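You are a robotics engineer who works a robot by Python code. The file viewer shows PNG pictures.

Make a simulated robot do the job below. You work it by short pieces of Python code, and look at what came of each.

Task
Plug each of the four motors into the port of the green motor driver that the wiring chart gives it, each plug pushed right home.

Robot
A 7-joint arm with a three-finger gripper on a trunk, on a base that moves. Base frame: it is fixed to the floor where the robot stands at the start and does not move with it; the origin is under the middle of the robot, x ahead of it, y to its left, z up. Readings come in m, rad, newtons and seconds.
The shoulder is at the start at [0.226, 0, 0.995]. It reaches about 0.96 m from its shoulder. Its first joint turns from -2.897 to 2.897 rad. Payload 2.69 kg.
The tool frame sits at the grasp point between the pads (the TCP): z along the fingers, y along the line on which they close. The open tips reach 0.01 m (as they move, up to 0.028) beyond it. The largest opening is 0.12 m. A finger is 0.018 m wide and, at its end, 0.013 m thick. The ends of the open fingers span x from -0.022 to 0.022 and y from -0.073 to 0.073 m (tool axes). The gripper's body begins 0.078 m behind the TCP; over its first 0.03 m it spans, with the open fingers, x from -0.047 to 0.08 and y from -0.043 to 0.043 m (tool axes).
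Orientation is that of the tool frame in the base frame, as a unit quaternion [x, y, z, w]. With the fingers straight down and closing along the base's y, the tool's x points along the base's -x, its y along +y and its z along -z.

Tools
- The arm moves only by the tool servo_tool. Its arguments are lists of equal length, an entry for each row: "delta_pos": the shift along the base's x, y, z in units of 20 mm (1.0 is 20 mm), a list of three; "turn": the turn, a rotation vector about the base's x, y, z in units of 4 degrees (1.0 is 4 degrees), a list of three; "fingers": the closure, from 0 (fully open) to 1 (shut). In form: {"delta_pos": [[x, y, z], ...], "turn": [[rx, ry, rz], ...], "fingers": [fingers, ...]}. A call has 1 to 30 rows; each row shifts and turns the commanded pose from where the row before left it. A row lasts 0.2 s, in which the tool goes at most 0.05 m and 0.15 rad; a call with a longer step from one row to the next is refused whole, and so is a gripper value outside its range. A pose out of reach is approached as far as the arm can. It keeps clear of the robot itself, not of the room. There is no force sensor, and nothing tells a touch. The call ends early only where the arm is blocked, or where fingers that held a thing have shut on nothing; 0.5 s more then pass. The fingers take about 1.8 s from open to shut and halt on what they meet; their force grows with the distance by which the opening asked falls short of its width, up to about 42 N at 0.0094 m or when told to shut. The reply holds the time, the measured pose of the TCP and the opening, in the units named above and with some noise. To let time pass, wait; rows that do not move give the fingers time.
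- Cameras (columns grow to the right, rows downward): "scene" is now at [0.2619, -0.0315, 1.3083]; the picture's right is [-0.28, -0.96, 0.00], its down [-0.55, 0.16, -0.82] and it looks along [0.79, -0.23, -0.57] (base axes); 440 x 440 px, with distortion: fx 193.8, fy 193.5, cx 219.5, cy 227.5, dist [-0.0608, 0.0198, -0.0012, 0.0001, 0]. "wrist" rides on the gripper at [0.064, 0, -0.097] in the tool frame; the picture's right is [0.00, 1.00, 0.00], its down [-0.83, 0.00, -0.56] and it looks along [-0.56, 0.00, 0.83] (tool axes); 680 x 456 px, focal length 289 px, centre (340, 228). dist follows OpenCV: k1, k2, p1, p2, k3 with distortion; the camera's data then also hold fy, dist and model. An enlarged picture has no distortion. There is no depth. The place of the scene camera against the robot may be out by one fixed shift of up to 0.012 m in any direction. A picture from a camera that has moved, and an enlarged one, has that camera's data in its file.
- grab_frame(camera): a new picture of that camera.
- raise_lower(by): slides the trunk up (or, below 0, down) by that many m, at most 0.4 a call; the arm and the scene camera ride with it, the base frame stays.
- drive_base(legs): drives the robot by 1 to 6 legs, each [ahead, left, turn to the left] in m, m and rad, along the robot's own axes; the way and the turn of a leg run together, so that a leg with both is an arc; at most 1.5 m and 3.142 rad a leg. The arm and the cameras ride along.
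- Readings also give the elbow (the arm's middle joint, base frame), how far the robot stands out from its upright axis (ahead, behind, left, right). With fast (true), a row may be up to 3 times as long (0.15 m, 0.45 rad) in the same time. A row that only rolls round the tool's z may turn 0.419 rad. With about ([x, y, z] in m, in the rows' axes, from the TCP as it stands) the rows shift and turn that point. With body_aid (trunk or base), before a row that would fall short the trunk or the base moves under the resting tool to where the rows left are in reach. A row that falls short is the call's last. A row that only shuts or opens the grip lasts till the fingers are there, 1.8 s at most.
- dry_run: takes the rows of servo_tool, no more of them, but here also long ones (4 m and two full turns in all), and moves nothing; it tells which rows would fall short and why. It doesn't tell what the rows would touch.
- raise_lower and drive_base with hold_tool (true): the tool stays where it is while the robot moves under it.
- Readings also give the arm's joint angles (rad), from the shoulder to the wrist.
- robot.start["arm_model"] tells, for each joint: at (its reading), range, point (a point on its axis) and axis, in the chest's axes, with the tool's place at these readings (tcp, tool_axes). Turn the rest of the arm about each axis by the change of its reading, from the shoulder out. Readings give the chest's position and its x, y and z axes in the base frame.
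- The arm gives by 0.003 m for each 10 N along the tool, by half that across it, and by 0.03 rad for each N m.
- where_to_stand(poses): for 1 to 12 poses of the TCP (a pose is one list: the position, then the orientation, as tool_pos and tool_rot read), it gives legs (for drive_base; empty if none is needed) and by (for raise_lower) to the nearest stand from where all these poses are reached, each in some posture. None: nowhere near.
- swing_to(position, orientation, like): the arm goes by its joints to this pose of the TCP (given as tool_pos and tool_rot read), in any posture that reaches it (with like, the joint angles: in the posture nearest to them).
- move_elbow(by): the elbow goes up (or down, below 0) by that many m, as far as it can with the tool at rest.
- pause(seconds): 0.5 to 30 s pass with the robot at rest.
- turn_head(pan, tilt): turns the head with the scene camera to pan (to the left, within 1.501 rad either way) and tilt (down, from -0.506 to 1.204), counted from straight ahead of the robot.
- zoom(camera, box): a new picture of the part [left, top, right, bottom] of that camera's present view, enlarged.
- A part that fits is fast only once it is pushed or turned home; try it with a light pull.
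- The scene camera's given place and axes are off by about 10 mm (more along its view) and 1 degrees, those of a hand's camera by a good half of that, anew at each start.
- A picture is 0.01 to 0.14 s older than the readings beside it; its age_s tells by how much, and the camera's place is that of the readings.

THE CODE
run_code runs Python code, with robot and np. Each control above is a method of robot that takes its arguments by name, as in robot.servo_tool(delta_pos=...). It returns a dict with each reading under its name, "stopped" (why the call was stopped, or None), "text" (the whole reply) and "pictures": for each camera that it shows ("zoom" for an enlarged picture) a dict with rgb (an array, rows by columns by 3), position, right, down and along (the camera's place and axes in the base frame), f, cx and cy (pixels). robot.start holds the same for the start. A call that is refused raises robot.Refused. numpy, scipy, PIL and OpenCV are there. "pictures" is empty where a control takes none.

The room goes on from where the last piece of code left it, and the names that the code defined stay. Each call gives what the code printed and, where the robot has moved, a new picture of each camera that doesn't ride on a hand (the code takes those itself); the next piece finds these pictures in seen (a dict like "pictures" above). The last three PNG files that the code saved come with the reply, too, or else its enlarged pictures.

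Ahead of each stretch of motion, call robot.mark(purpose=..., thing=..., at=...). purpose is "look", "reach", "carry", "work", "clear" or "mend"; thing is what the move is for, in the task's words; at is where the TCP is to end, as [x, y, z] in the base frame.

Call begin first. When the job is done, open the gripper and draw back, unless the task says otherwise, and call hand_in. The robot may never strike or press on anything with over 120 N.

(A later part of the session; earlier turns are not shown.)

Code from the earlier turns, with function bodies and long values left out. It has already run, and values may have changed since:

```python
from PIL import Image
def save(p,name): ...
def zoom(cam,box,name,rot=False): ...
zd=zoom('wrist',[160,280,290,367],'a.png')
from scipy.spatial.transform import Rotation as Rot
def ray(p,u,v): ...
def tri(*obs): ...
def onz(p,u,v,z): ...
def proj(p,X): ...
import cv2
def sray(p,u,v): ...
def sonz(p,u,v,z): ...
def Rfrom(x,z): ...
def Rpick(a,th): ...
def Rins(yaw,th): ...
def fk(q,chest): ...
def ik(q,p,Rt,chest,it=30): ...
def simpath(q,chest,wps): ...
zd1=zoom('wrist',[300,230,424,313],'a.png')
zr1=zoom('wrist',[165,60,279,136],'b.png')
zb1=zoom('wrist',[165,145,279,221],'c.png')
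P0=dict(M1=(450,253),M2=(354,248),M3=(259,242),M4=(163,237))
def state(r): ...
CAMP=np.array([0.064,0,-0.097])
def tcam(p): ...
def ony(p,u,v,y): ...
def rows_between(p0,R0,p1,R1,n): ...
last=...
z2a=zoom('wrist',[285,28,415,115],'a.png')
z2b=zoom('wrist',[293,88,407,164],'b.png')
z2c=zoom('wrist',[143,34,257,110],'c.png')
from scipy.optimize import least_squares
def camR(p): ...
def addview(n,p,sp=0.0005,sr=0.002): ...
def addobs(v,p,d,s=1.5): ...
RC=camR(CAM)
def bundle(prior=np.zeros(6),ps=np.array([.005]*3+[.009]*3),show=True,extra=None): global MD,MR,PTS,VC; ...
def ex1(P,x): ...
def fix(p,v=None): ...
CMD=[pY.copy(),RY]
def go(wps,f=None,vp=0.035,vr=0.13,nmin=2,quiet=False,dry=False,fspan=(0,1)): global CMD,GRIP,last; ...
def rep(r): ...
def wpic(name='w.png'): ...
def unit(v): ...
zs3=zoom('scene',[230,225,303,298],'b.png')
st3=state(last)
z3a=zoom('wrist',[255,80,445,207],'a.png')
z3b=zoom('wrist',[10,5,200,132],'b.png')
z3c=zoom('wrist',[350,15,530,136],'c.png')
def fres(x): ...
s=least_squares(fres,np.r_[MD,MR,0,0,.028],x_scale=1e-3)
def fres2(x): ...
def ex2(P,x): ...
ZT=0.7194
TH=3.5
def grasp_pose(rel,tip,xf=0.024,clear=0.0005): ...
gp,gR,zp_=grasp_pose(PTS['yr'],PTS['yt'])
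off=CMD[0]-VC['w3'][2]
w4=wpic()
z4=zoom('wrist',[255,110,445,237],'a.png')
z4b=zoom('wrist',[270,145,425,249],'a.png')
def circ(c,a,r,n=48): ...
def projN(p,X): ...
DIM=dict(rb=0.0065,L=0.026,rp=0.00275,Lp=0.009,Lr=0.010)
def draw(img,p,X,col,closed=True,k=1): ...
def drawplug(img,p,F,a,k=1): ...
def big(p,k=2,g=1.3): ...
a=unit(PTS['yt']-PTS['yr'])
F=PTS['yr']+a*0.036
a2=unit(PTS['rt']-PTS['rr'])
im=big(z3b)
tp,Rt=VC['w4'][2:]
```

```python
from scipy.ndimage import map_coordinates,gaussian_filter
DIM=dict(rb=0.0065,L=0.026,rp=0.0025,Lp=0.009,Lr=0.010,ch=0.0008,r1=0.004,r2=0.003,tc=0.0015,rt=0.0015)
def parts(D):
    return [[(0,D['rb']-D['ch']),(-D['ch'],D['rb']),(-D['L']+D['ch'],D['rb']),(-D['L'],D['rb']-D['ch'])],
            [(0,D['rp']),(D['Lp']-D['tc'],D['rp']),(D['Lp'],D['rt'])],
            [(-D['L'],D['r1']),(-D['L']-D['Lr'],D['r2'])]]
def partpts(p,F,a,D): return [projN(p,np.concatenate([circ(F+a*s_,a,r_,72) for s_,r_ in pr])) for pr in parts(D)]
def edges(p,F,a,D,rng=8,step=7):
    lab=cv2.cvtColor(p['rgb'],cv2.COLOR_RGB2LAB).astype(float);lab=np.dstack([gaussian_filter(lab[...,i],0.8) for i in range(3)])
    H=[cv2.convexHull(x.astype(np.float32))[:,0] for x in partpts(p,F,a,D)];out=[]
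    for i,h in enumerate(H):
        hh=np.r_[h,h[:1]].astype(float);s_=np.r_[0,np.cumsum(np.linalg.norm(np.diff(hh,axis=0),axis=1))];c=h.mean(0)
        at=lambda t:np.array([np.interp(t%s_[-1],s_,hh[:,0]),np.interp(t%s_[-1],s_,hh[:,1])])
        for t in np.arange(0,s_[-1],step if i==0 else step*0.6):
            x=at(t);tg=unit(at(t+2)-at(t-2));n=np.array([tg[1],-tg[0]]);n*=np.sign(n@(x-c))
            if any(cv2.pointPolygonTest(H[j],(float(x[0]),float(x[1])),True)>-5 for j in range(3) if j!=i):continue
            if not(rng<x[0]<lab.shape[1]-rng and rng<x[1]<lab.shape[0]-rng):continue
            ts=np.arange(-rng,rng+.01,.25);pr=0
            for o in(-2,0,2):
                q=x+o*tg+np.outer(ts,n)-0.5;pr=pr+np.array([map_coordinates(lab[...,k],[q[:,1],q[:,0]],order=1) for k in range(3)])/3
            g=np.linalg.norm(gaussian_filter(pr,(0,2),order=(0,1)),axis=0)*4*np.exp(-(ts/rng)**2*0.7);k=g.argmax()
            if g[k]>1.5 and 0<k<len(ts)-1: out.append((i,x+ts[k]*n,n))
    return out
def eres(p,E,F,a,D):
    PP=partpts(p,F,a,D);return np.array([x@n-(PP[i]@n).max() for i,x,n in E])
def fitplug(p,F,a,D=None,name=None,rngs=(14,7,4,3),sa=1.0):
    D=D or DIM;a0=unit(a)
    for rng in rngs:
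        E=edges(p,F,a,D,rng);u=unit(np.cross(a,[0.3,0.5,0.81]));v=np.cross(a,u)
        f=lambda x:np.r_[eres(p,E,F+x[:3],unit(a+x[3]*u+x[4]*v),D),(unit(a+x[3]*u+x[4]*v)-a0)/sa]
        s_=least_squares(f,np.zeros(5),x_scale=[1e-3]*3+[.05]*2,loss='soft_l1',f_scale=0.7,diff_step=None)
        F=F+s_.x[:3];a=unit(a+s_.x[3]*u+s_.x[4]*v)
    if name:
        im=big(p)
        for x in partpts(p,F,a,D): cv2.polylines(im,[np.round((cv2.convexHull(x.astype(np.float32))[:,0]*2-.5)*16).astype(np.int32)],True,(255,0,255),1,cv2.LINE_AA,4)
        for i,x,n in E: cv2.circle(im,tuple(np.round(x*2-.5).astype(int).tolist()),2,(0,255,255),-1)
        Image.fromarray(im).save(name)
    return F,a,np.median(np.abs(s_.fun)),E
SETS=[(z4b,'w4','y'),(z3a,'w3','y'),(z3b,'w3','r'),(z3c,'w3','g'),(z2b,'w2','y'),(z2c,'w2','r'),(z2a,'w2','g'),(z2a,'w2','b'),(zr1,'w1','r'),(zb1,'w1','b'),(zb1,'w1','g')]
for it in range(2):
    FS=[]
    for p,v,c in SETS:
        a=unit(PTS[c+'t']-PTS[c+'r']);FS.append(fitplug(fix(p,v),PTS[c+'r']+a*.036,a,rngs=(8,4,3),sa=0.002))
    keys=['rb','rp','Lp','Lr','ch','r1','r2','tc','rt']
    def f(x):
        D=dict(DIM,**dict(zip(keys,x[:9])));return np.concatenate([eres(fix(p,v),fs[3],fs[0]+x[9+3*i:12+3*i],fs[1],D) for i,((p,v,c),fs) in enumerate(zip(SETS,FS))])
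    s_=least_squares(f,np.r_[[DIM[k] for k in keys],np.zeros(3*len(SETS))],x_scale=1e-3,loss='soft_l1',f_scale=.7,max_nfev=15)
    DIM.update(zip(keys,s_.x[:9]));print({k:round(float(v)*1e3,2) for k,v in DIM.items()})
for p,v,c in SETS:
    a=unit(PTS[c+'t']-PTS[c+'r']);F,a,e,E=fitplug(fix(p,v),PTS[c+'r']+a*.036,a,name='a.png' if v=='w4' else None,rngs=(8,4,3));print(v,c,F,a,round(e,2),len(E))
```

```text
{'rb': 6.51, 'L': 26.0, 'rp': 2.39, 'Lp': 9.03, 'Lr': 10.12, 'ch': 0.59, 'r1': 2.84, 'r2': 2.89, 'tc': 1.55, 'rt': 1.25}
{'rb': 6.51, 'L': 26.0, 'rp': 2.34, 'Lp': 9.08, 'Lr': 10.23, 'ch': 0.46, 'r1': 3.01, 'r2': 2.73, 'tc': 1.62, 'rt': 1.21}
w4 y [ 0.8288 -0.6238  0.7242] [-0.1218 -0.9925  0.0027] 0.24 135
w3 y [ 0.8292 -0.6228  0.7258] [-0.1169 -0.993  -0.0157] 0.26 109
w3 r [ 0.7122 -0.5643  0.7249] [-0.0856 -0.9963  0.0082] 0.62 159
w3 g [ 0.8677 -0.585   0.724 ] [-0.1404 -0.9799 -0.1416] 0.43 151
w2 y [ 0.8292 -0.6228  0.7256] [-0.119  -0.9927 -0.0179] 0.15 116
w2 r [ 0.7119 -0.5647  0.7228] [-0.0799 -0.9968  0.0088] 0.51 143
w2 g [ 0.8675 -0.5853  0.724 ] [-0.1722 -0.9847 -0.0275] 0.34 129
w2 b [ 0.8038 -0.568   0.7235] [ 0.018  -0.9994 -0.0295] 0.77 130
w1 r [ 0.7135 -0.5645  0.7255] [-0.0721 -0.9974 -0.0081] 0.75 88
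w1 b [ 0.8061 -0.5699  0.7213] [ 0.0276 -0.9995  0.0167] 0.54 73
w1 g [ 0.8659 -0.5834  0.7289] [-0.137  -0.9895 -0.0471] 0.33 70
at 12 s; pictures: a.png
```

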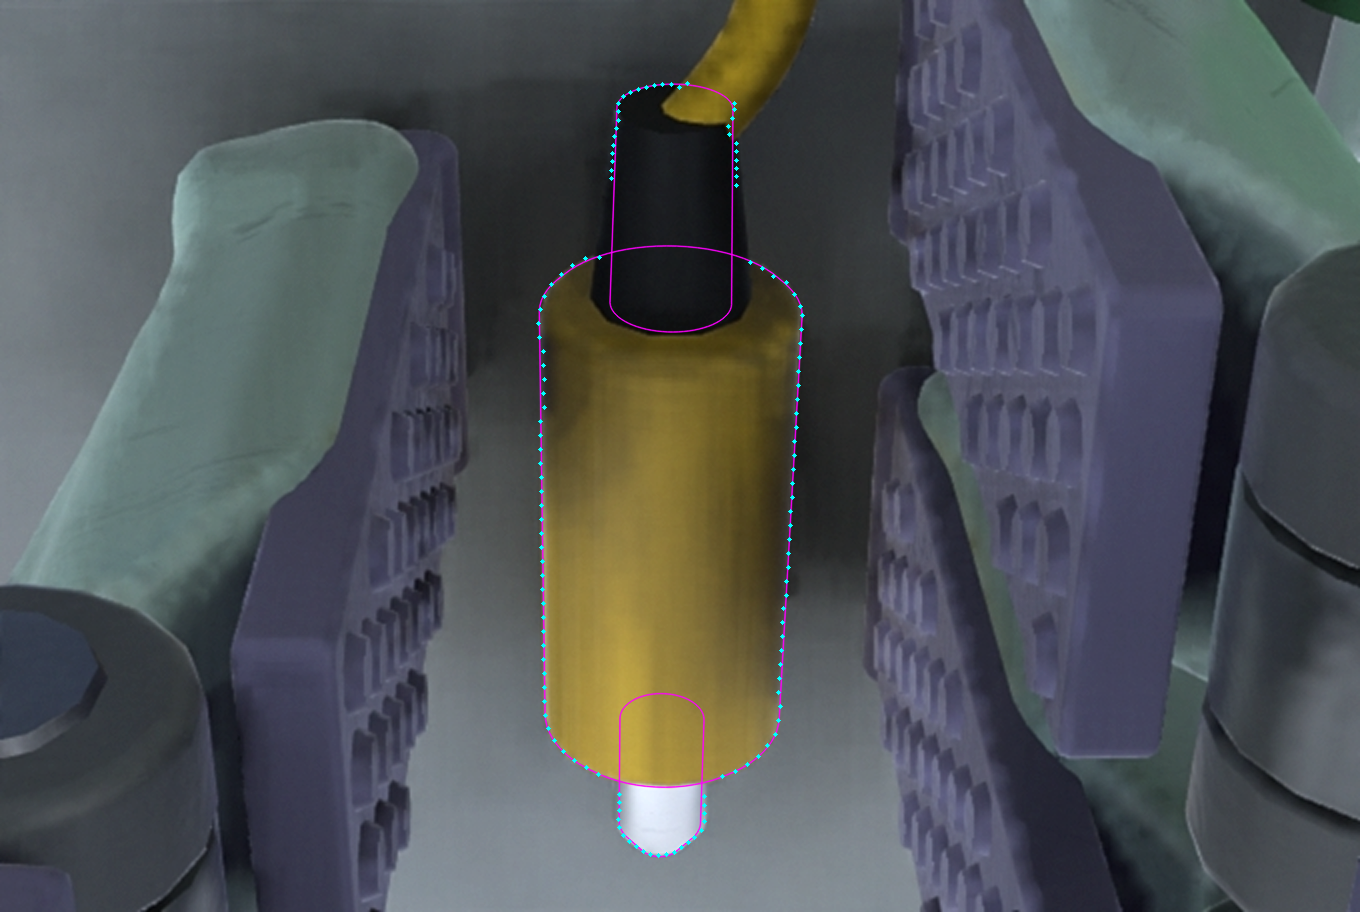

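```python
DIM.update(rb=0.0065,rp=0.0024,Lp=0.009,Lr=0.010,ch=0.0006,r1=0.0039,r2=0.00275,tc=0.0015,rt=0.0012)
def tfix(p):
    R=Rot.from_rotvec(MR).as_matrix()@RC
    return dict(p,position=CAMP+MD,right=R[:,0],down=R[:,1],along=R[:,2])
Fh,ah,e,E=fitplug(tfix(z4b),np.array([-0.024,0,0.025]),np.array([-1,0,0.06]));print('before',Fh,ah,e)
r=go([(CMD[0]+[0,-0.0005,-0.001],CMD[1])],f=0.94,nmin=5,fspan=(0.2,0.8))
def inhand(F,a,name='a.png',box=[270,145,425,249]):
    p=robot.zoom(camera='wrist',box=box)['pictures']['zoom']
    F,a,e,E=fitplug(tfix(p),F,a,name=name,rngs=(20,12,7,4,3));print('in hand F',F,'a',a,'res',round(e,2),len(E),'pitch %.1f side %.1f'%(np.degrees(np.arctan2(a[2],-a[0])),np.degrees(np.arcsin(a[1]))))
    return F,a,p
Fh,ah,z5=inhand(Fh,ah);zs5=zoom('scene',[248,255,284,291],'b.png')
```

```text
before [-0.0241 -0.0005  0.0255] [-0.9985 -0.0107  0.0539] 0.29286035427182355
t 13.7 stopped None pos [ 0.8315 -0.5988  0.75  ] err mm [-0.7 -0.4  0.3] rot err deg [-0.06  0.13  0.25] open 0.013 
   q [-0.199, 1.735, 1.761, 1.569, -1.761, -1.326, 0.351] elbow [0.7199, -0.2461, 1.0466] chest [0.2649, -0.2812, 0.994]
in hand F [-0.0236 -0.0002  0.0248] a [-0.9983 -0.0093  0.0567] res 0.62 145 pitch 3.3 side -0.5
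b.png (440, 440, 3) {'position': array([ 0.3998, -0.3136,  1.3078]), 'right': array([-0.2893, -0.9572,  0.    ]), 'down': array([-0.546 ,  0.165 , -0.8214]), 'along': array([ 0.7863, -0.2376, -0.5704]), 'f': 2315.3, 'cx': -341.5, 'cy': -330.6, 'age_s': 0.076}
at 14 s; pictures: scene, a.png, b.png
```

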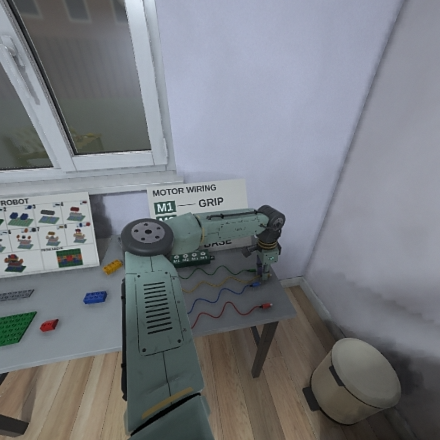

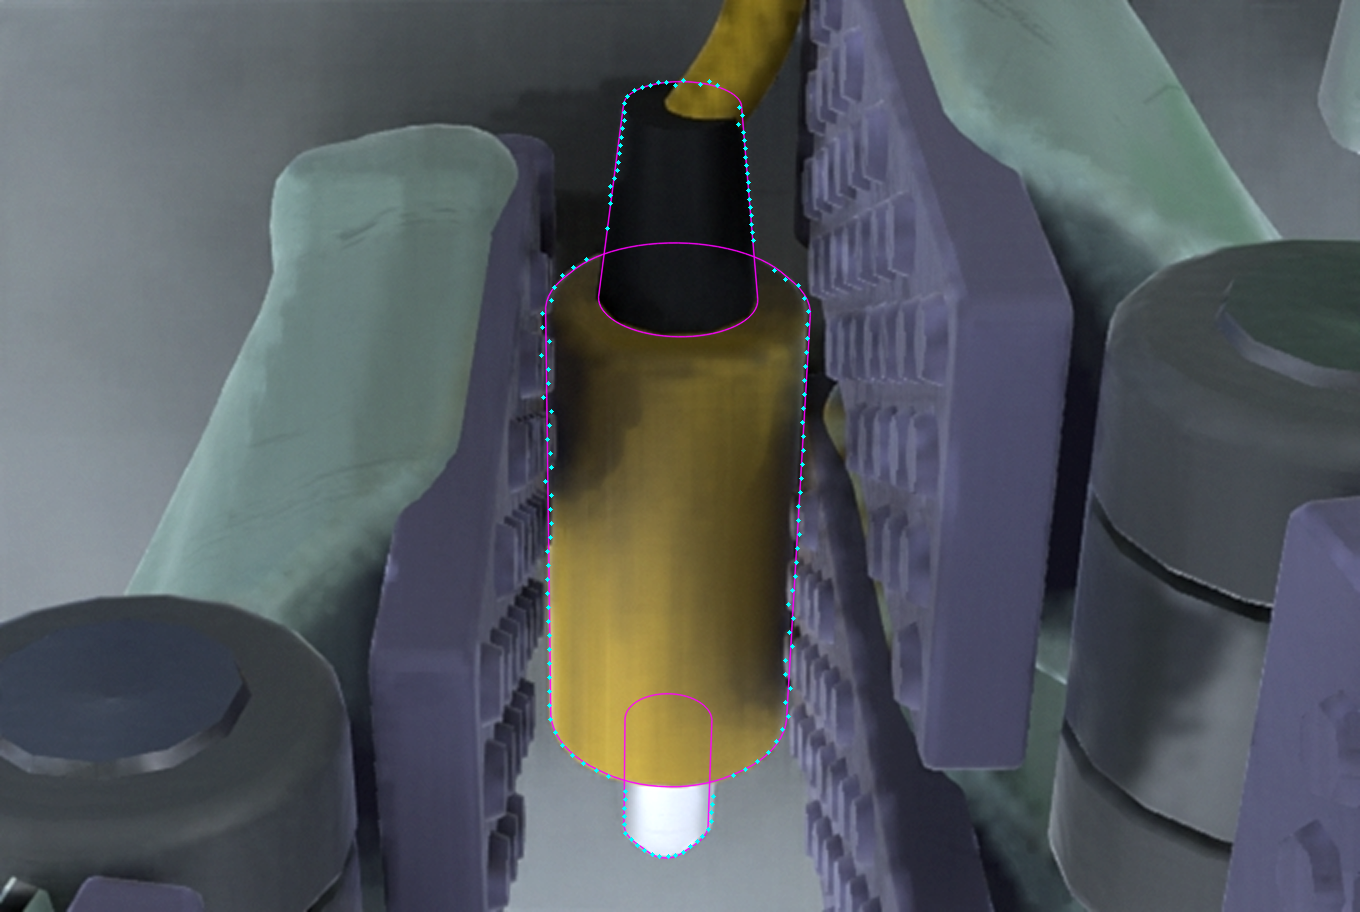

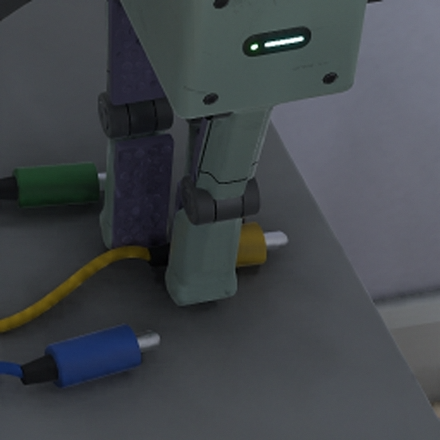

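```python
def ins_R(ah,yaw=30):
    R0=Rins(yaw,TH);aw=R0.apply(ah);ax=np.cross(aw,[0,0,-1.]);return Rot.from_rotvec(ax)*R0
def tcp_for(Fw,R,Fh): return np.array(Fw)-R.apply(Fh)
def slerp(R0,R1,u): return Rot.from_rotvec((R1*R0.inv()).as_rotvec()*u)*R0
def carry_wps(port,Fh,ah,h=0.035,yaw=30,n=10,top=0.86):
    R1=ins_R(ah,yaw);p3=tcp_for(port+[0,0,h],R1,Fh);p0=CMD[0];R0=CMD[1]
    p1=p0+[0,0.01,top-p0[2]];p2=p3+[-0.035,-0.03,top+0.01-p3[2]];w=[]
    for u in np.linspace(0,1,n+1)[1:]:
        p=(1-u)**3*p0+3*u*(1-u)**2*p1+3*u*u*(1-u)*p2+u**3*p3;w.append((p,slerp(R0,R1,np.clip((u-0.08)/0.82,0,1))))
    return w
W=carry_wps(PTS['M1'],Fh,ah,h=0.04)
GRIP=1.0
go(W,dry=True)
```

```text
16 every row is in reach
at 14 s; pictures: scene
```

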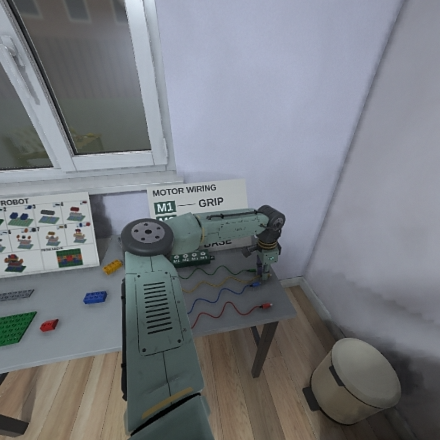

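```python
robot.mark(purpose='carry',thing='plug of the GRIP motor to port M1',at=tcp_for(PTS['M1']+[0,0,0.012],W[-1][1],Fh).tolist())
r=go(W,vp=0.032,vr=0.115)
w6=wpic();Fh,ah,z6=inhand(Fh,ah);zs6=zoom('scene',[130,200,290,360],'b.png')
```

```text
t 17.7 stopped None pos [ 0.9828 -0.3068  0.8122] err mm [ 0.6 -0.4 -1.3] rot err deg [-0.2   0.02 -0.22] open 0.013 
   q [-0.419, 1.834, 2.262, 1.925, -0.321, -1.787, 0.785] elbow [0.6978, -0.1661, 1.067] chest [0.2648, -0.2812, 0.9938]
in hand F [-0.0236 -0.0003  0.0246] a [-0.9986 -0.0131  0.0517] res 0.36 145 pitch 3.0 side -0.8
b.png (440, 440, 3) {'position': array([ 0.3998, -0.3135,  1.3077]), 'right': array([-0.2893, -0.9572,  0.    ]), 'down': array([-0.546 ,  0.1649, -0.8214]), 'along': array([ 0.7863, -0.2377, -0.5703]), 'f': 514.5, 'cx': 246.4, 'cy': 73.9, 'age_s': 0.096}
at 18 s; pictures: scene, w.png, a.png, b.png
```

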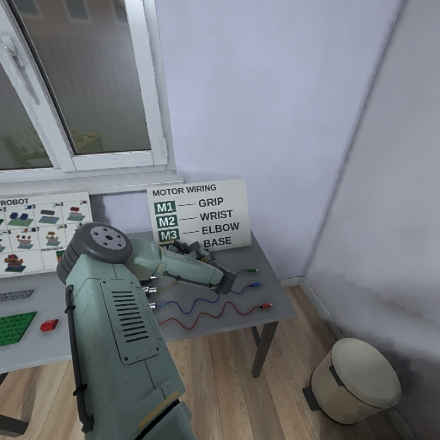

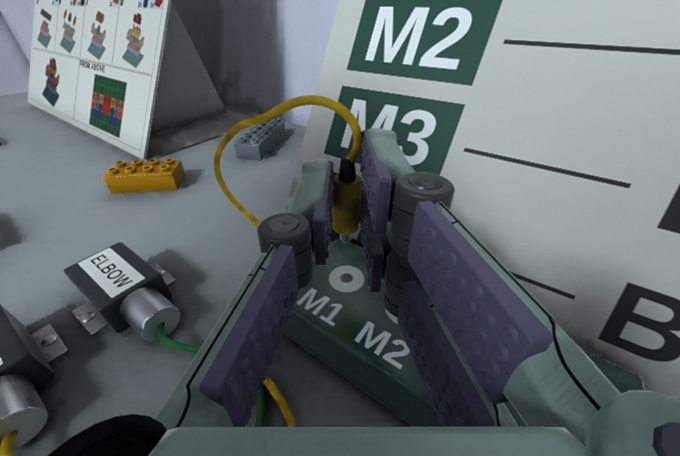

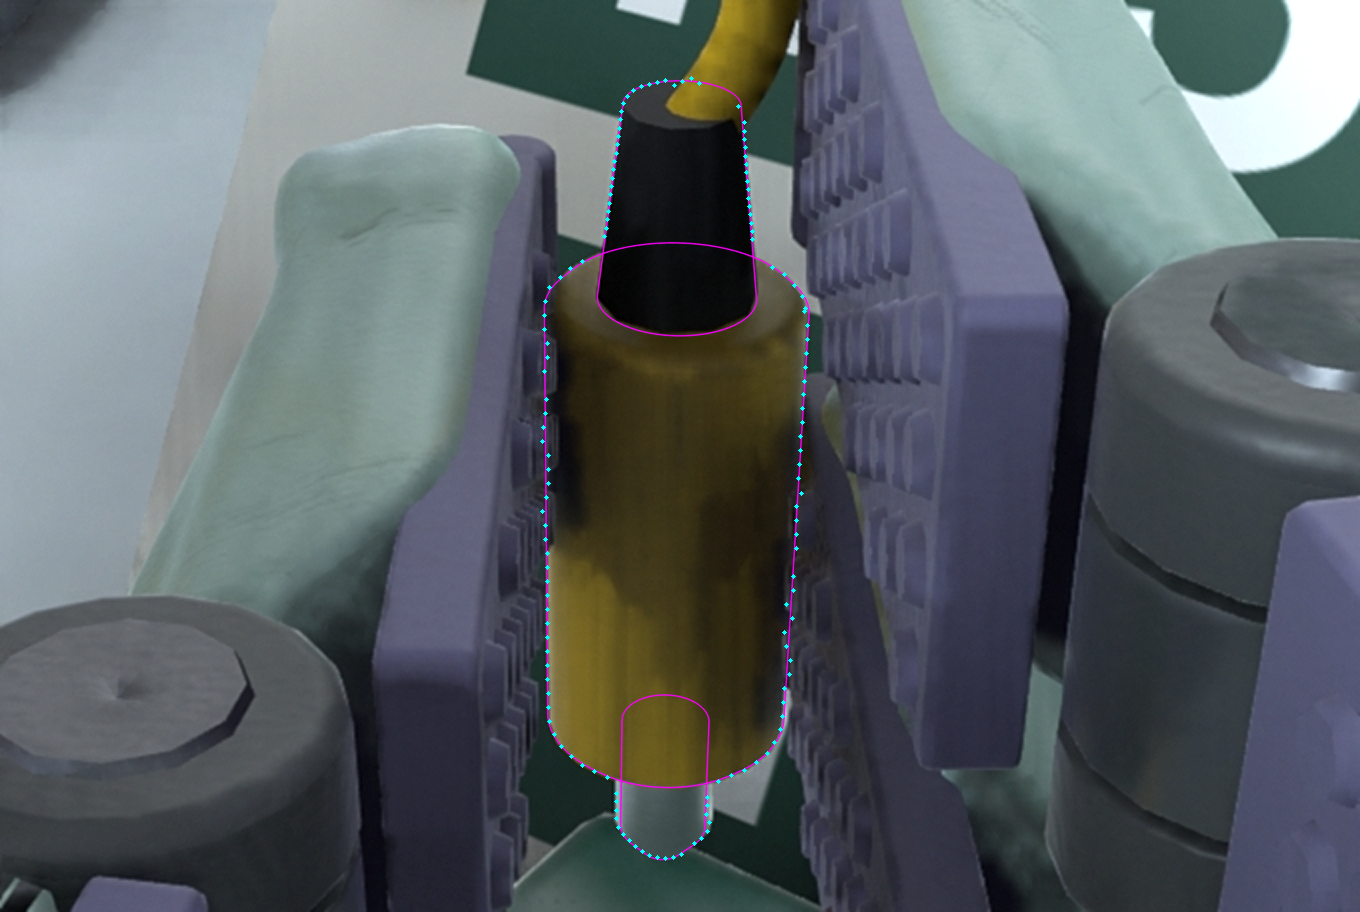

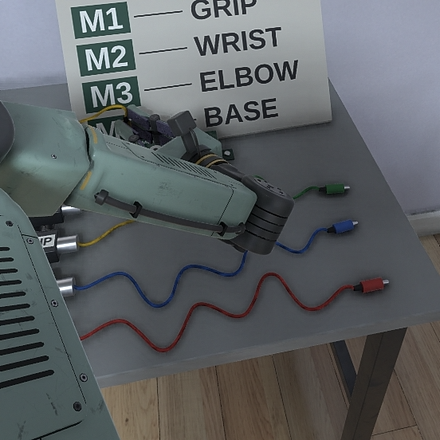

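```python
def fitport(p,C,nrm,R=0.010,name=None,rngs=(14,7,3),free_r=False,im=None):
    g=gaussian_filter(p['rgb'][...,2].astype(float),0.7);nrm=unit(nrm);C=np.array(C,float)
    for rng in rngs:
        X=projN(p,circ(C,nrm,R,90));c=X.mean(0);E=[]
        for i in range(90):
            tg=unit(X[(i+1)%90]-X[i-1]);n=np.array([tg[1],-tg[0]]);n*=np.sign(n@(X[i]-c))
            ts=np.arange(-rng,rng+.01,.1);q=X[i]+np.outer(ts,n)-.5
            pr=map_coordinates(g,[q[:,1],q[:,0]],order=3,mode='nearest',prefilter=False);d=-gaussian_filter(pr,3,order=1,mode='nearest')*10;k=d.argmax()
            x=X[i]+ts[k]*n;o=np.round(x+4*n).astype(int)
            if d[k]>8 and 0<k<len(ts)-1 and 0<=o[0]<g.shape[1] and 0<=o[1]<g.shape[0]:
                col=p['rgb'][o[1],o[0]].astype(int)
                if col[1]>col[0]+3: E.append((x,n))
        f=lambda x:np.array([e@n-(projN(p,circ(C+x,nrm,R,180))@n).max() for e,n in E])
        s_=least_squares(f,np.zeros(3),x_scale=1e-3,loss='soft_l1',f_scale=.4);C=C+s_.x
    if name:
        im=big(p,g=1) if im is None else im;draw(im,p,circ(C,nrm,R),(255,0,255),k=2);draw(im,p,circ(C,nrm,0.003),(255,0,255),k=2)
        for x,n in E: cv2.circle(im,tuple(np.round(x*2-.5).astype(int).tolist()),2,(0,255,255),-1)
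        Image.fromarray(im).save(name)
    return C,round(float(np.median(np.abs(s_.fun))),2),len(E)
for p,v in [(zd,'w0'),(zd1,'w1')]:
    Cs=[fitport(fix(p,v),PTS[k],[0,0,1],rngs=(5,3))[0] for k in P0];print(np.array(Cs),np.linalg.norm(Cs[0]-Cs[3])/3)
st6=state(last)
z6p=zoom('wrist',[280,215,415,305],'a.png')
f6=fix(z6p);print('pred px',proj(f6,PTS['M1']))
C,e,n=fitport(f6,PTS['M1'],[0,0,1],name='a.png');print(C,e,n,'px',proj(f6,C),'on z',onz(f6,*proj(f6,C),PTS['M1'][2]),PTS['M1'])
```

```text
[[ 0.998  -0.2929  0.7518]
 [ 0.9954 -0.3287  0.7514]
 [ 0.9912 -0.3636  0.7523]
 [ 0.9872 -0.3986  0.7529]] 0.03542359303595406
[[ 0.9999 -0.2956  0.7513]
 [ 0.9967 -0.3312  0.7514]
 [ 0.9938 -0.3667  0.7511]
 [ 0.9905 -0.4022  0.7513]] 0.035669752068134726
a.png (456, 680, 3) {'position': array([ 0.9014, -0.3512,  0.8825]), 'right': array([ 0.4981, -0.867 ,  0.016 ]), 'down': array([-0.5162, -0.3113, -0.7979]), 'along': array([ 0.6968,  0.3892, -0.6026]), 'f': 1456.0, 'cx': 302.2, 'cy': 66.8, 'age_s': 0.099}
pred px [325.5981 347.7374]
[ 1.0056 -0.294   0.7505] 0.15 80 px [332.9503 315.1439] on z [ 1.0073 -0.2931  0.7485] [ 1.0025 -0.2948  0.7485]
at 18 s; pictures: a.png
```

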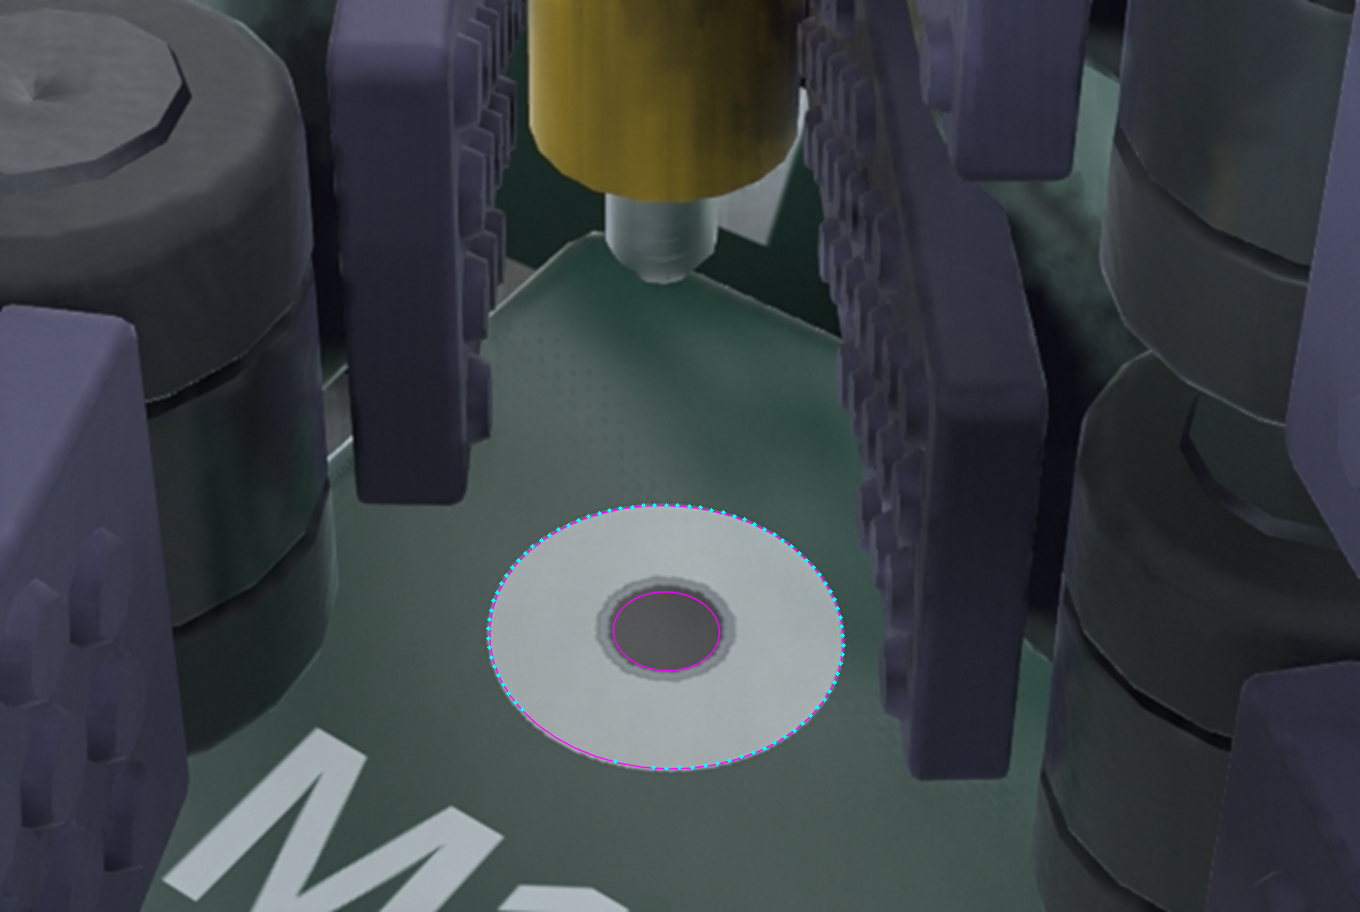

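```python
RR=0.01007
def relport(guess,Fh,ah,name='a.png',box=[280,190,415,280],rngs=(30,14,7,3)):
    p=robot.zoom(camera='wrist',box=box)['pictures']['zoom'];tp,R=state(last)
    R=slerp(R,Rot.from_matrix(camR(p)@RC.T),0.5);t=tfix(p)
    im=big(p,g=1)
    for x in partpts(t,Fh,ah,DIM): cv2.polylines(im,[np.round((cv2.convexHull(x.astype(np.float32))[:,0]*2-.5)*16).astype(np.int32)],True,(255,0,255),1,cv2.LINE_AA,4)
    C,e,n=fitport(t,R.inv().apply(guess-tp),R.inv().apply([0,0,1]),R=RR,name=name,im=im,rngs=rngs)
    d=R.apply(C-Fh);aw=R.apply(ah)
    print('port-F mm',(d*1e3).round(2),'res',e,n,'port',tp+R.apply(C),'axis',aw)
    return d,tp+R.apply(C),aw
d,pw,aw=relport(np.array([1.006,-0.2937,0.75]),Fh,ah,box=[280,215,415,305])
robot.mark(purpose='carry',thing='plug of the GRIP motor to port M1',at=(state(last)[0]+d+[0,0,0.013]).tolist())
r=go([(CMD[0]+d+[0,0,0.013],CMD[1])],vp=0.012)
Fh,ah,z7=inhand(Fh,ah,name=None)
d,pw,aw=relport(pw,Fh,ah);w7=wpic();zs7=zoom('scene',[150,220,270,340],'b.png')
```

```text
port-F mm [  2.62   0.35 -37.97] res 0.19 90 port [ 1.0056 -0.2949  0.7493] axis [-0.0045 -0.0037 -1.    ]
t 19.1 stopped None pos [ 0.9854 -0.3074  0.7872] err mm [ 0.6 -1.3 -1.4] rot err deg [-0.18 -0.05 -0.04] open 0.013 
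   q [-0.401, 1.782, 2.293, 1.883, -0.29, -1.789, 0.768] elbow [0.7043, -0.1688, 1.0476] chest [0.2648, -0.2812, 0.9938]
in hand F [-0.0236 -0.0004  0.0247] a [-0.9985 -0.0143  0.0526] res 0.52 146 pitch 3.0 side -0.8
port-F mm [ -0.06  -0.02 -12.69] res 0.16 40 port [ 1.0055 -0.2959  0.7495] axis [-0.0037 -0.003  -1.    ]
b.png (440, 440, 3) {'position': array([ 0.3997, -0.3136,  1.3077]), 'right': array([-0.2893, -0.9572,  0.    ]), 'down': array([-0.5459,  0.165 , -0.8214]), 'along': array([ 0.7863, -0.2376, -0.5703]), 'f': 690.7, 'cx': 255.1, 'cy': 26.7, 'age_s': 0.077}
at 19 s; pictures: scene, a.png, w.png, b.png
```

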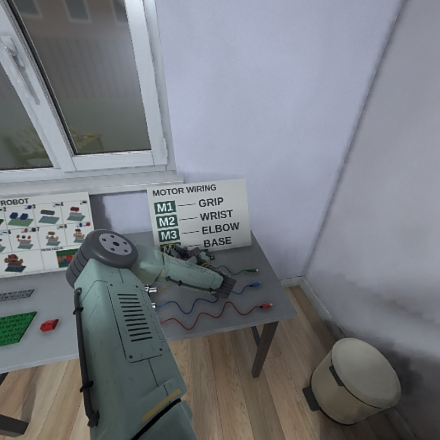

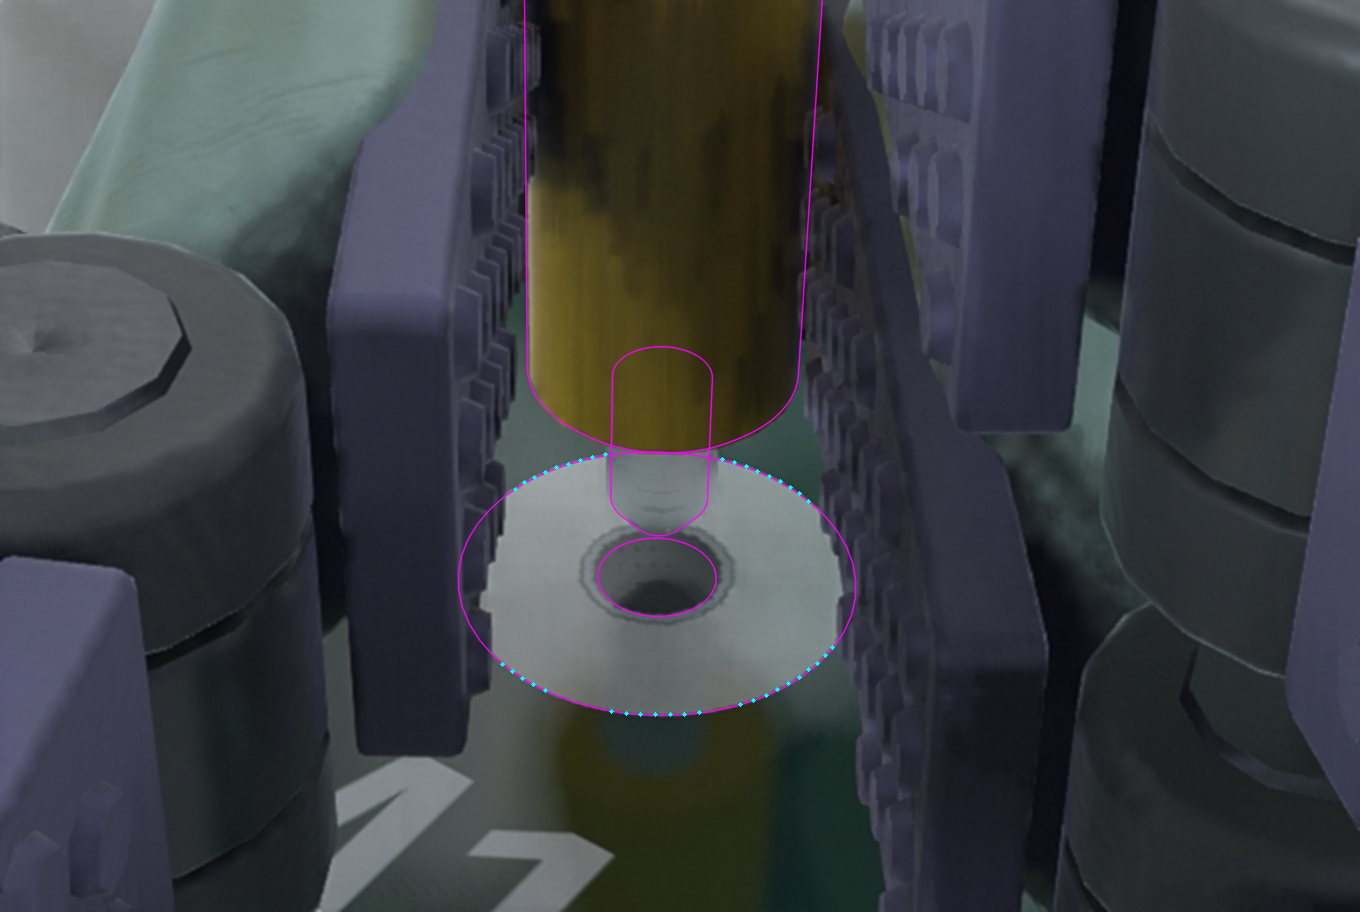

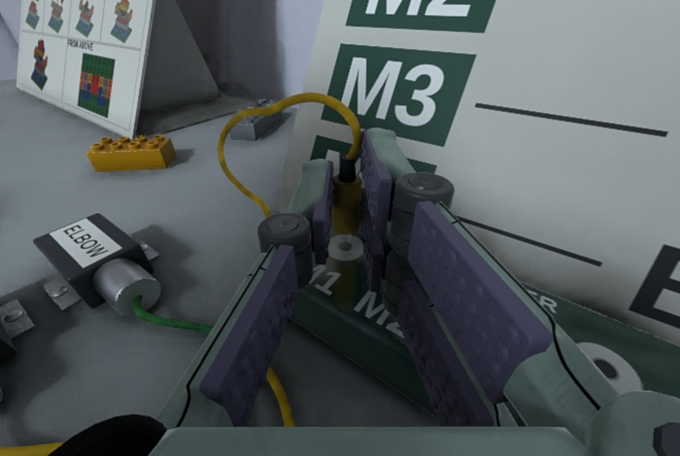

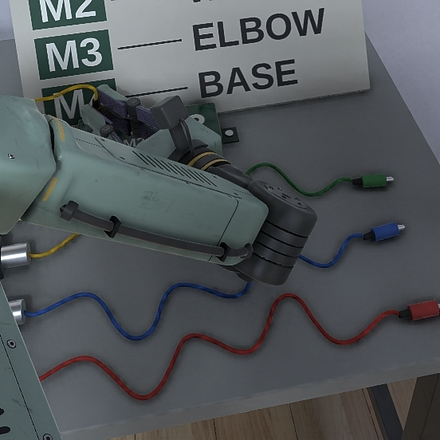

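```python
robot.mark(purpose='work',thing='plug of the GRIP motor into port M1',at=(state(last)[0]+d).tolist())
seat=CMD[0]+d
r=go([(seat+[0,0,-0.003],CMD[1])],vp=0.003)
def seatcheck(name='a.png'):
    global Fh,ah
    p=robot.zoom(camera='wrist',box=[262,148,432,262])['pictures']['zoom'];t=tfix(p)
    D=dict(DIM,Lp=0.001,tc=0.0005)
    F2,a2,e,E=fitplug(t,Fh,ah,D=D,rngs=(10,6,3),sa=0.02);print('in hand',F2,a2,round(e,2))
    tp,R=state(last);im=big(p,g=1.3)
    cv2.polylines(im,[np.round((cv2.convexHull(partpts(t,F2,a2,D)[0].astype(np.float32))[:,0]*2-.5)*16).astype(np.int32)],True,(255,0,255),1,cv2.LINE_AA,4)
    draw(im,t,circ(F2,R.inv().apply([0,0,1]),RR),(0,255,255),k=2);Image.fromarray(im).save(name)
    print('F world',tp+R.apply(F2));return p,F2,a2
z8,F8,a8=seatcheck()
```

```text
t 20.7 stopped None pos [ 0.9842 -0.3065  0.7808] err mm [-0.6 -0.4  7.9] rot err deg [-0.13 -0.88 -0.02] open 0.0131 
   q [-0.393, 1.756, 2.309, 1.864, -0.265, -1.799, 0.754] elbow [0.704, -0.1711, 1.0368] chest [0.2625, -0.281, 0.9935]
in hand [-0.0235 -0.0004  0.024 ] [-0.9994 -0.0192  0.029 ] 0.58
F world [ 1.0041 -0.2951  0.7562]
at 21 s; pictures: scene, a.png
```

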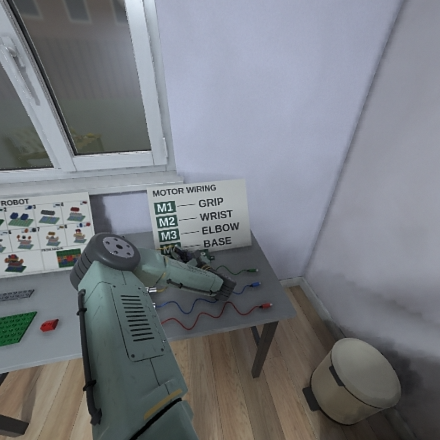

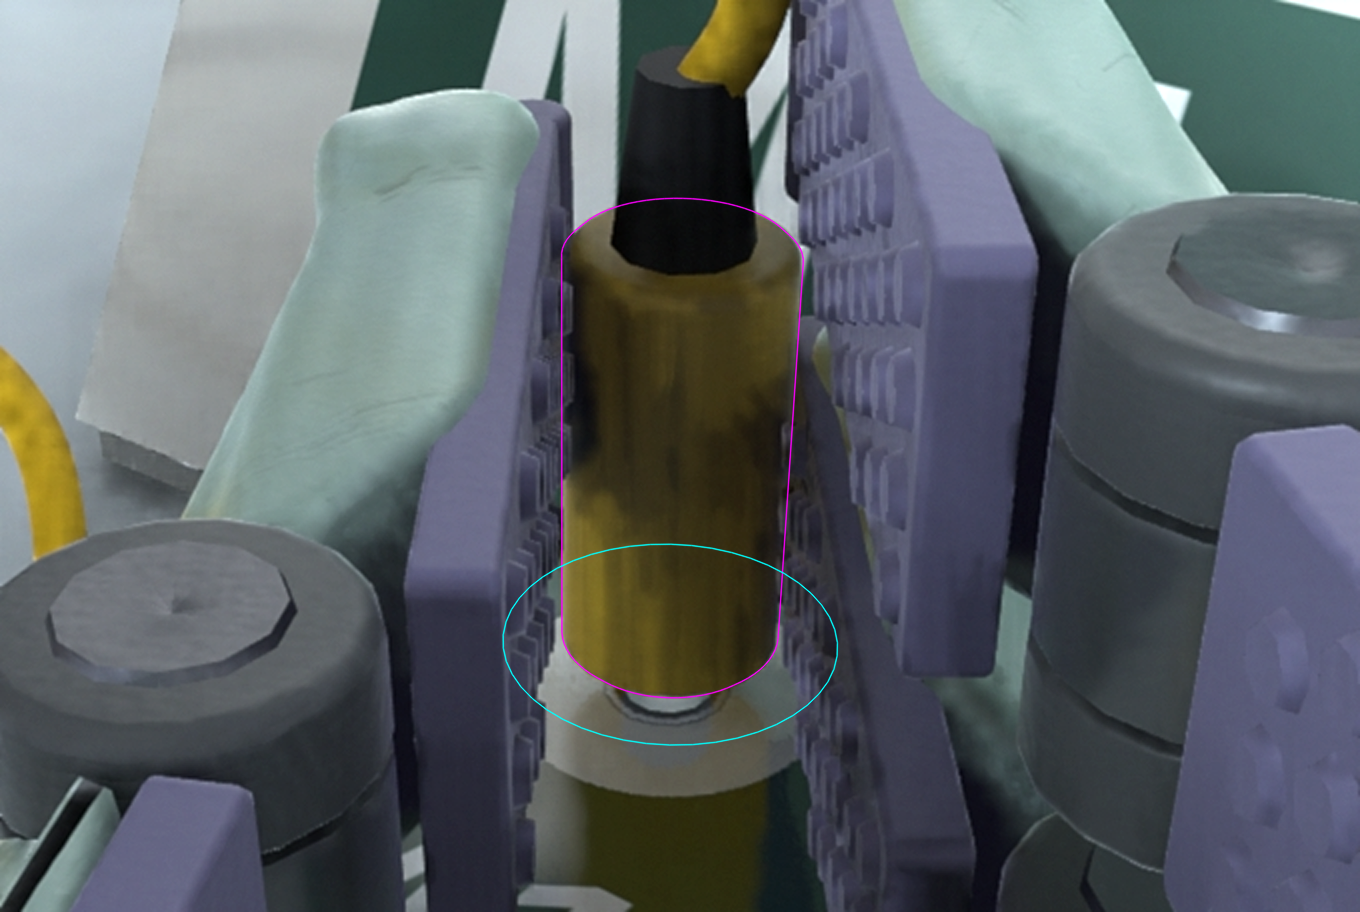

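```python
print(last['text'])
r8=last
z8b=zoom('wrist',[317,215,374,253],'a.png')
t=tfix(z8);o,dr=ray(t,335,398.5);X=o+dr*(0.0247-0.010-o[2])/dr[2];print('ring front',X)
for q,c,tp in [([-0.401, 1.782, 2.293, 1.883, -0.29, -1.789, 0.768],[0.2648,-0.2812,0.9938],[0.9854,-0.3074,0.7872]),(last['joint angles'],[0.2648,-0.2812,0.9938],last['tool_pos'])]:
    x,R,pts,_=fk(np.array(q),np.array(c));print(x,tp,R[:,2],'wrist',pts[5])
w8=wpic();zs8=zoom('scene',[165,235,245,315],'b.png')
```

```text
clock: 20.7
tool_pos: [0.9842, -0.3065, 0.7808]
tool_rot: [0.696, 0.193, 0.669, -0.172]
opening: 0.0131
joint angles: [-0.393, 1.756, 2.309, 1.864, -0.265, -1.799, 0.754]
elbow: [0.704, -0.1711, 1.0368]
joints allow a turn about the tool's z of: [2.443, -5.061]
trunk travel left (down, up): [-0.572, 0.042]
robot x, y, heading: [0.1357, -0.2803, -0.008]
stands out: [0.88, 0.306, 0.306, 0.306]
chest position: [0.2625, -0.281, 0.9935]
chest axes: [[1.0, -0.0047, 0.0013], [0.0047, 1.0, 0.0001], [-0.0013, -0.0001, 1.0]]
head pan, tilt: [-0.288, 0.607]
a.png (456, 680, 3) {'position': array([ 0.9023, -0.3507,  0.8474]), 'right': array([ 0.497 , -0.8674,  0.0221]), 'down': array([-0.5046, -0.3096, -0.8059]), 'along': array([ 0.7059,  0.3894, -0.5916]), 'f': 3448.3, 'cx': 274.4, 'cy': 156.4, 'age_s': 0.085}
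ring front [-0.0283 -0.0005  0.0147]
[ 0.9865 -0.3028  0.7886] [0.9854, -0.3074, 0.7872] [ 0.8638  0.5006 -0.0568] wrist [ 0.7831 -0.4206  0.8019]
[ 0.9867 -0.3024  0.7788] [0.9842, -0.3065, 0.7808] [ 0.8647  0.5004 -0.0441] wrist [ 0.7831 -0.4201  0.7891]
b.png (440, 440, 3) {'position': array([ 0.3985, -0.3137,  1.3081]), 'right': array([-0.2893, -0.9572, -0.0005]), 'down': array([-0.5449,  0.1651, -0.8221]), 'along': array([ 0.787 , -0.2376, -0.5693]), 'f': 1042.6, 'cx': 299.7, 'cy': -40.6, 'age_s': 0.082}
at 21 s; pictures: a.png, w.png, b.png
```

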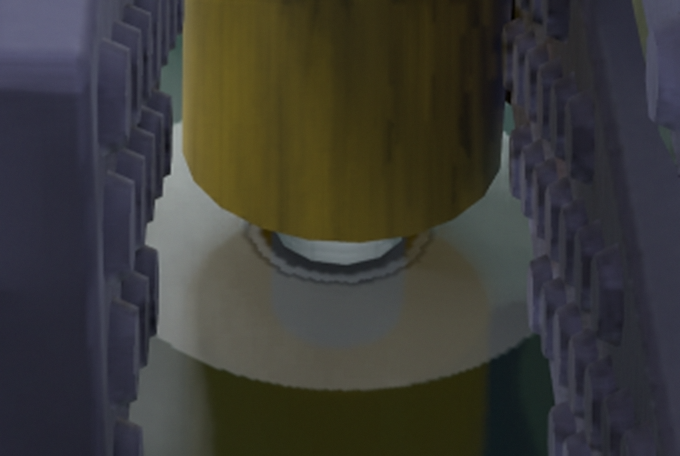

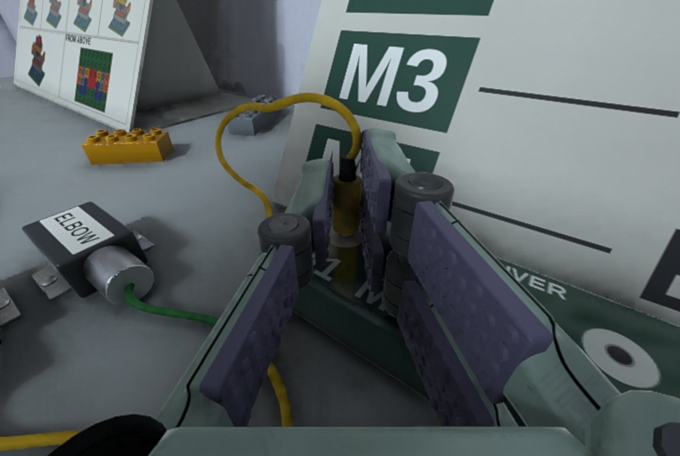

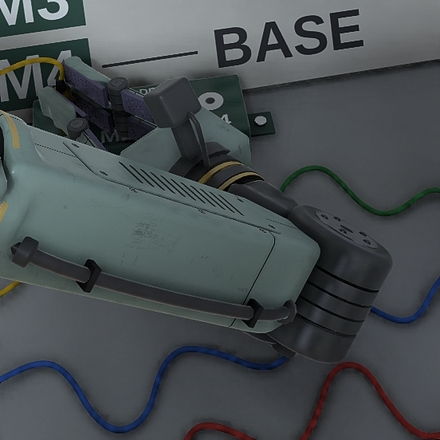

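```python
RI=CMD[1]
def press_pose(seat,RI,depth,pitch,Fh,fwd=0.0):
    left=-RI.apply([0,1,0]);R=Rot.from_rotvec(left*np.radians(pitch))*RI
    return seat+RI.apply(Fh)-R.apply(Fh)+[fwd,0,-depth],R
r=go([press_pose(seat,RI,0.008,0.9,Fh,0.001)],vp=0.002)
z9,F9,a9=seatcheck()
```

```text
t 21.8 stopped None pos [ 0.9851 -0.3067  0.7755] err mm [-1.  -0.8  7.3] rot err deg [ 0.39 -0.97  0.05] open 0.0131 
   q [-0.389, 1.747, 2.309, 1.855, -0.272, -1.796, 0.761] elbow [0.7061, -0.172, 1.0346] chest [0.2623, -0.2809, 0.9936]
in hand [-0.0235 -0.0004  0.0239] [-0.9996 -0.0197  0.0211] 0.43
F world [ 1.0046 -0.2953  0.7507]
at 22 s; pictures: scene, a.png
```

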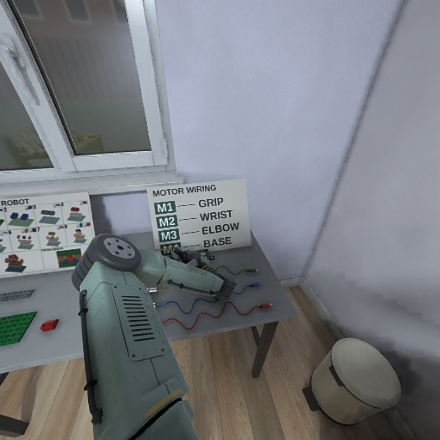

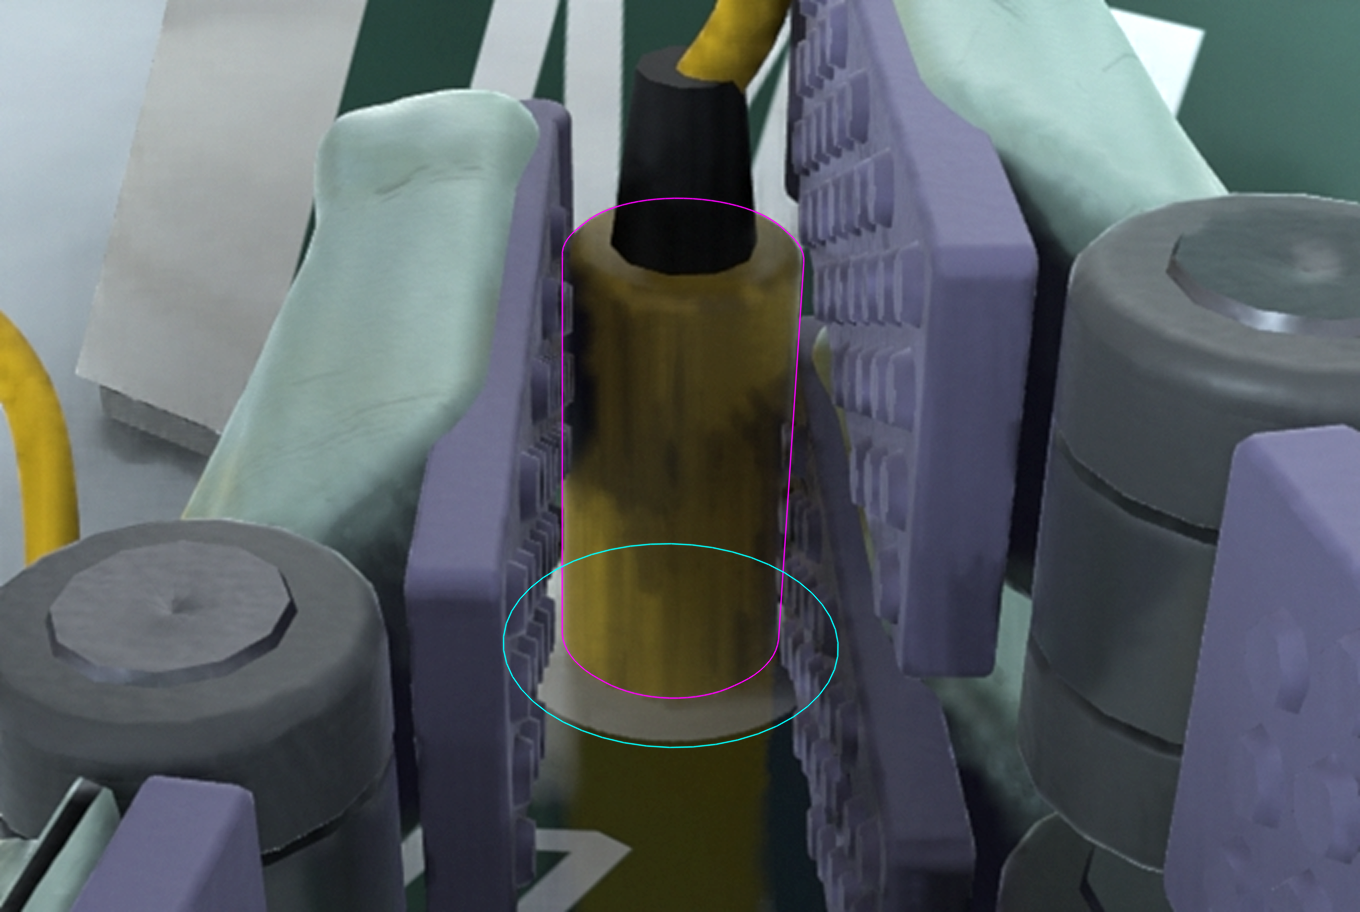

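```python
def ringedge(p,u=(325,347),v=(355,410)):
    g=p['rgb'][v[0]:v[1],u[0]:u[1],2].astype(float).mean(1);d=-np.gradient(gaussian_filter(g,0.8));k=d.argmax()
    k=min(max(k,1),len(d)-2);return round(float(v[0]+k+0.5+0.5*(d[k-1]-d[k+1])/(d[k-1]-2*d[k]+d[k+1])),2)
r=go([press_pose(seat,RI,0.012,1.2,Fh,0.0015)],vp=0.002)
z10,F10,a10=seatcheck();print(ringedge(z8),ringedge(z9),ringedge(z10))
```

```text
t 22.4 stopped None pos [ 0.985  -0.3067  0.7754] err mm [-1.7 -0.9 11. ] rot err deg [ 0.56 -1.56  0.3 ] open 0.0128 
   q [-0.387, 1.744, 2.309, 1.852, -0.269, -1.799, 0.759] elbow [0.7049, -0.1694, 1.0322] chest [0.2626, -0.2817, 0.994]
in hand [-0.0233 -0.0004  0.0237] [-0.9994 -0.0191  0.0294] 0.53
F world [ 1.0044 -0.2954  0.7509]
398.32 370.44 370.16
at 22 s; pictures: scene, a.png
```

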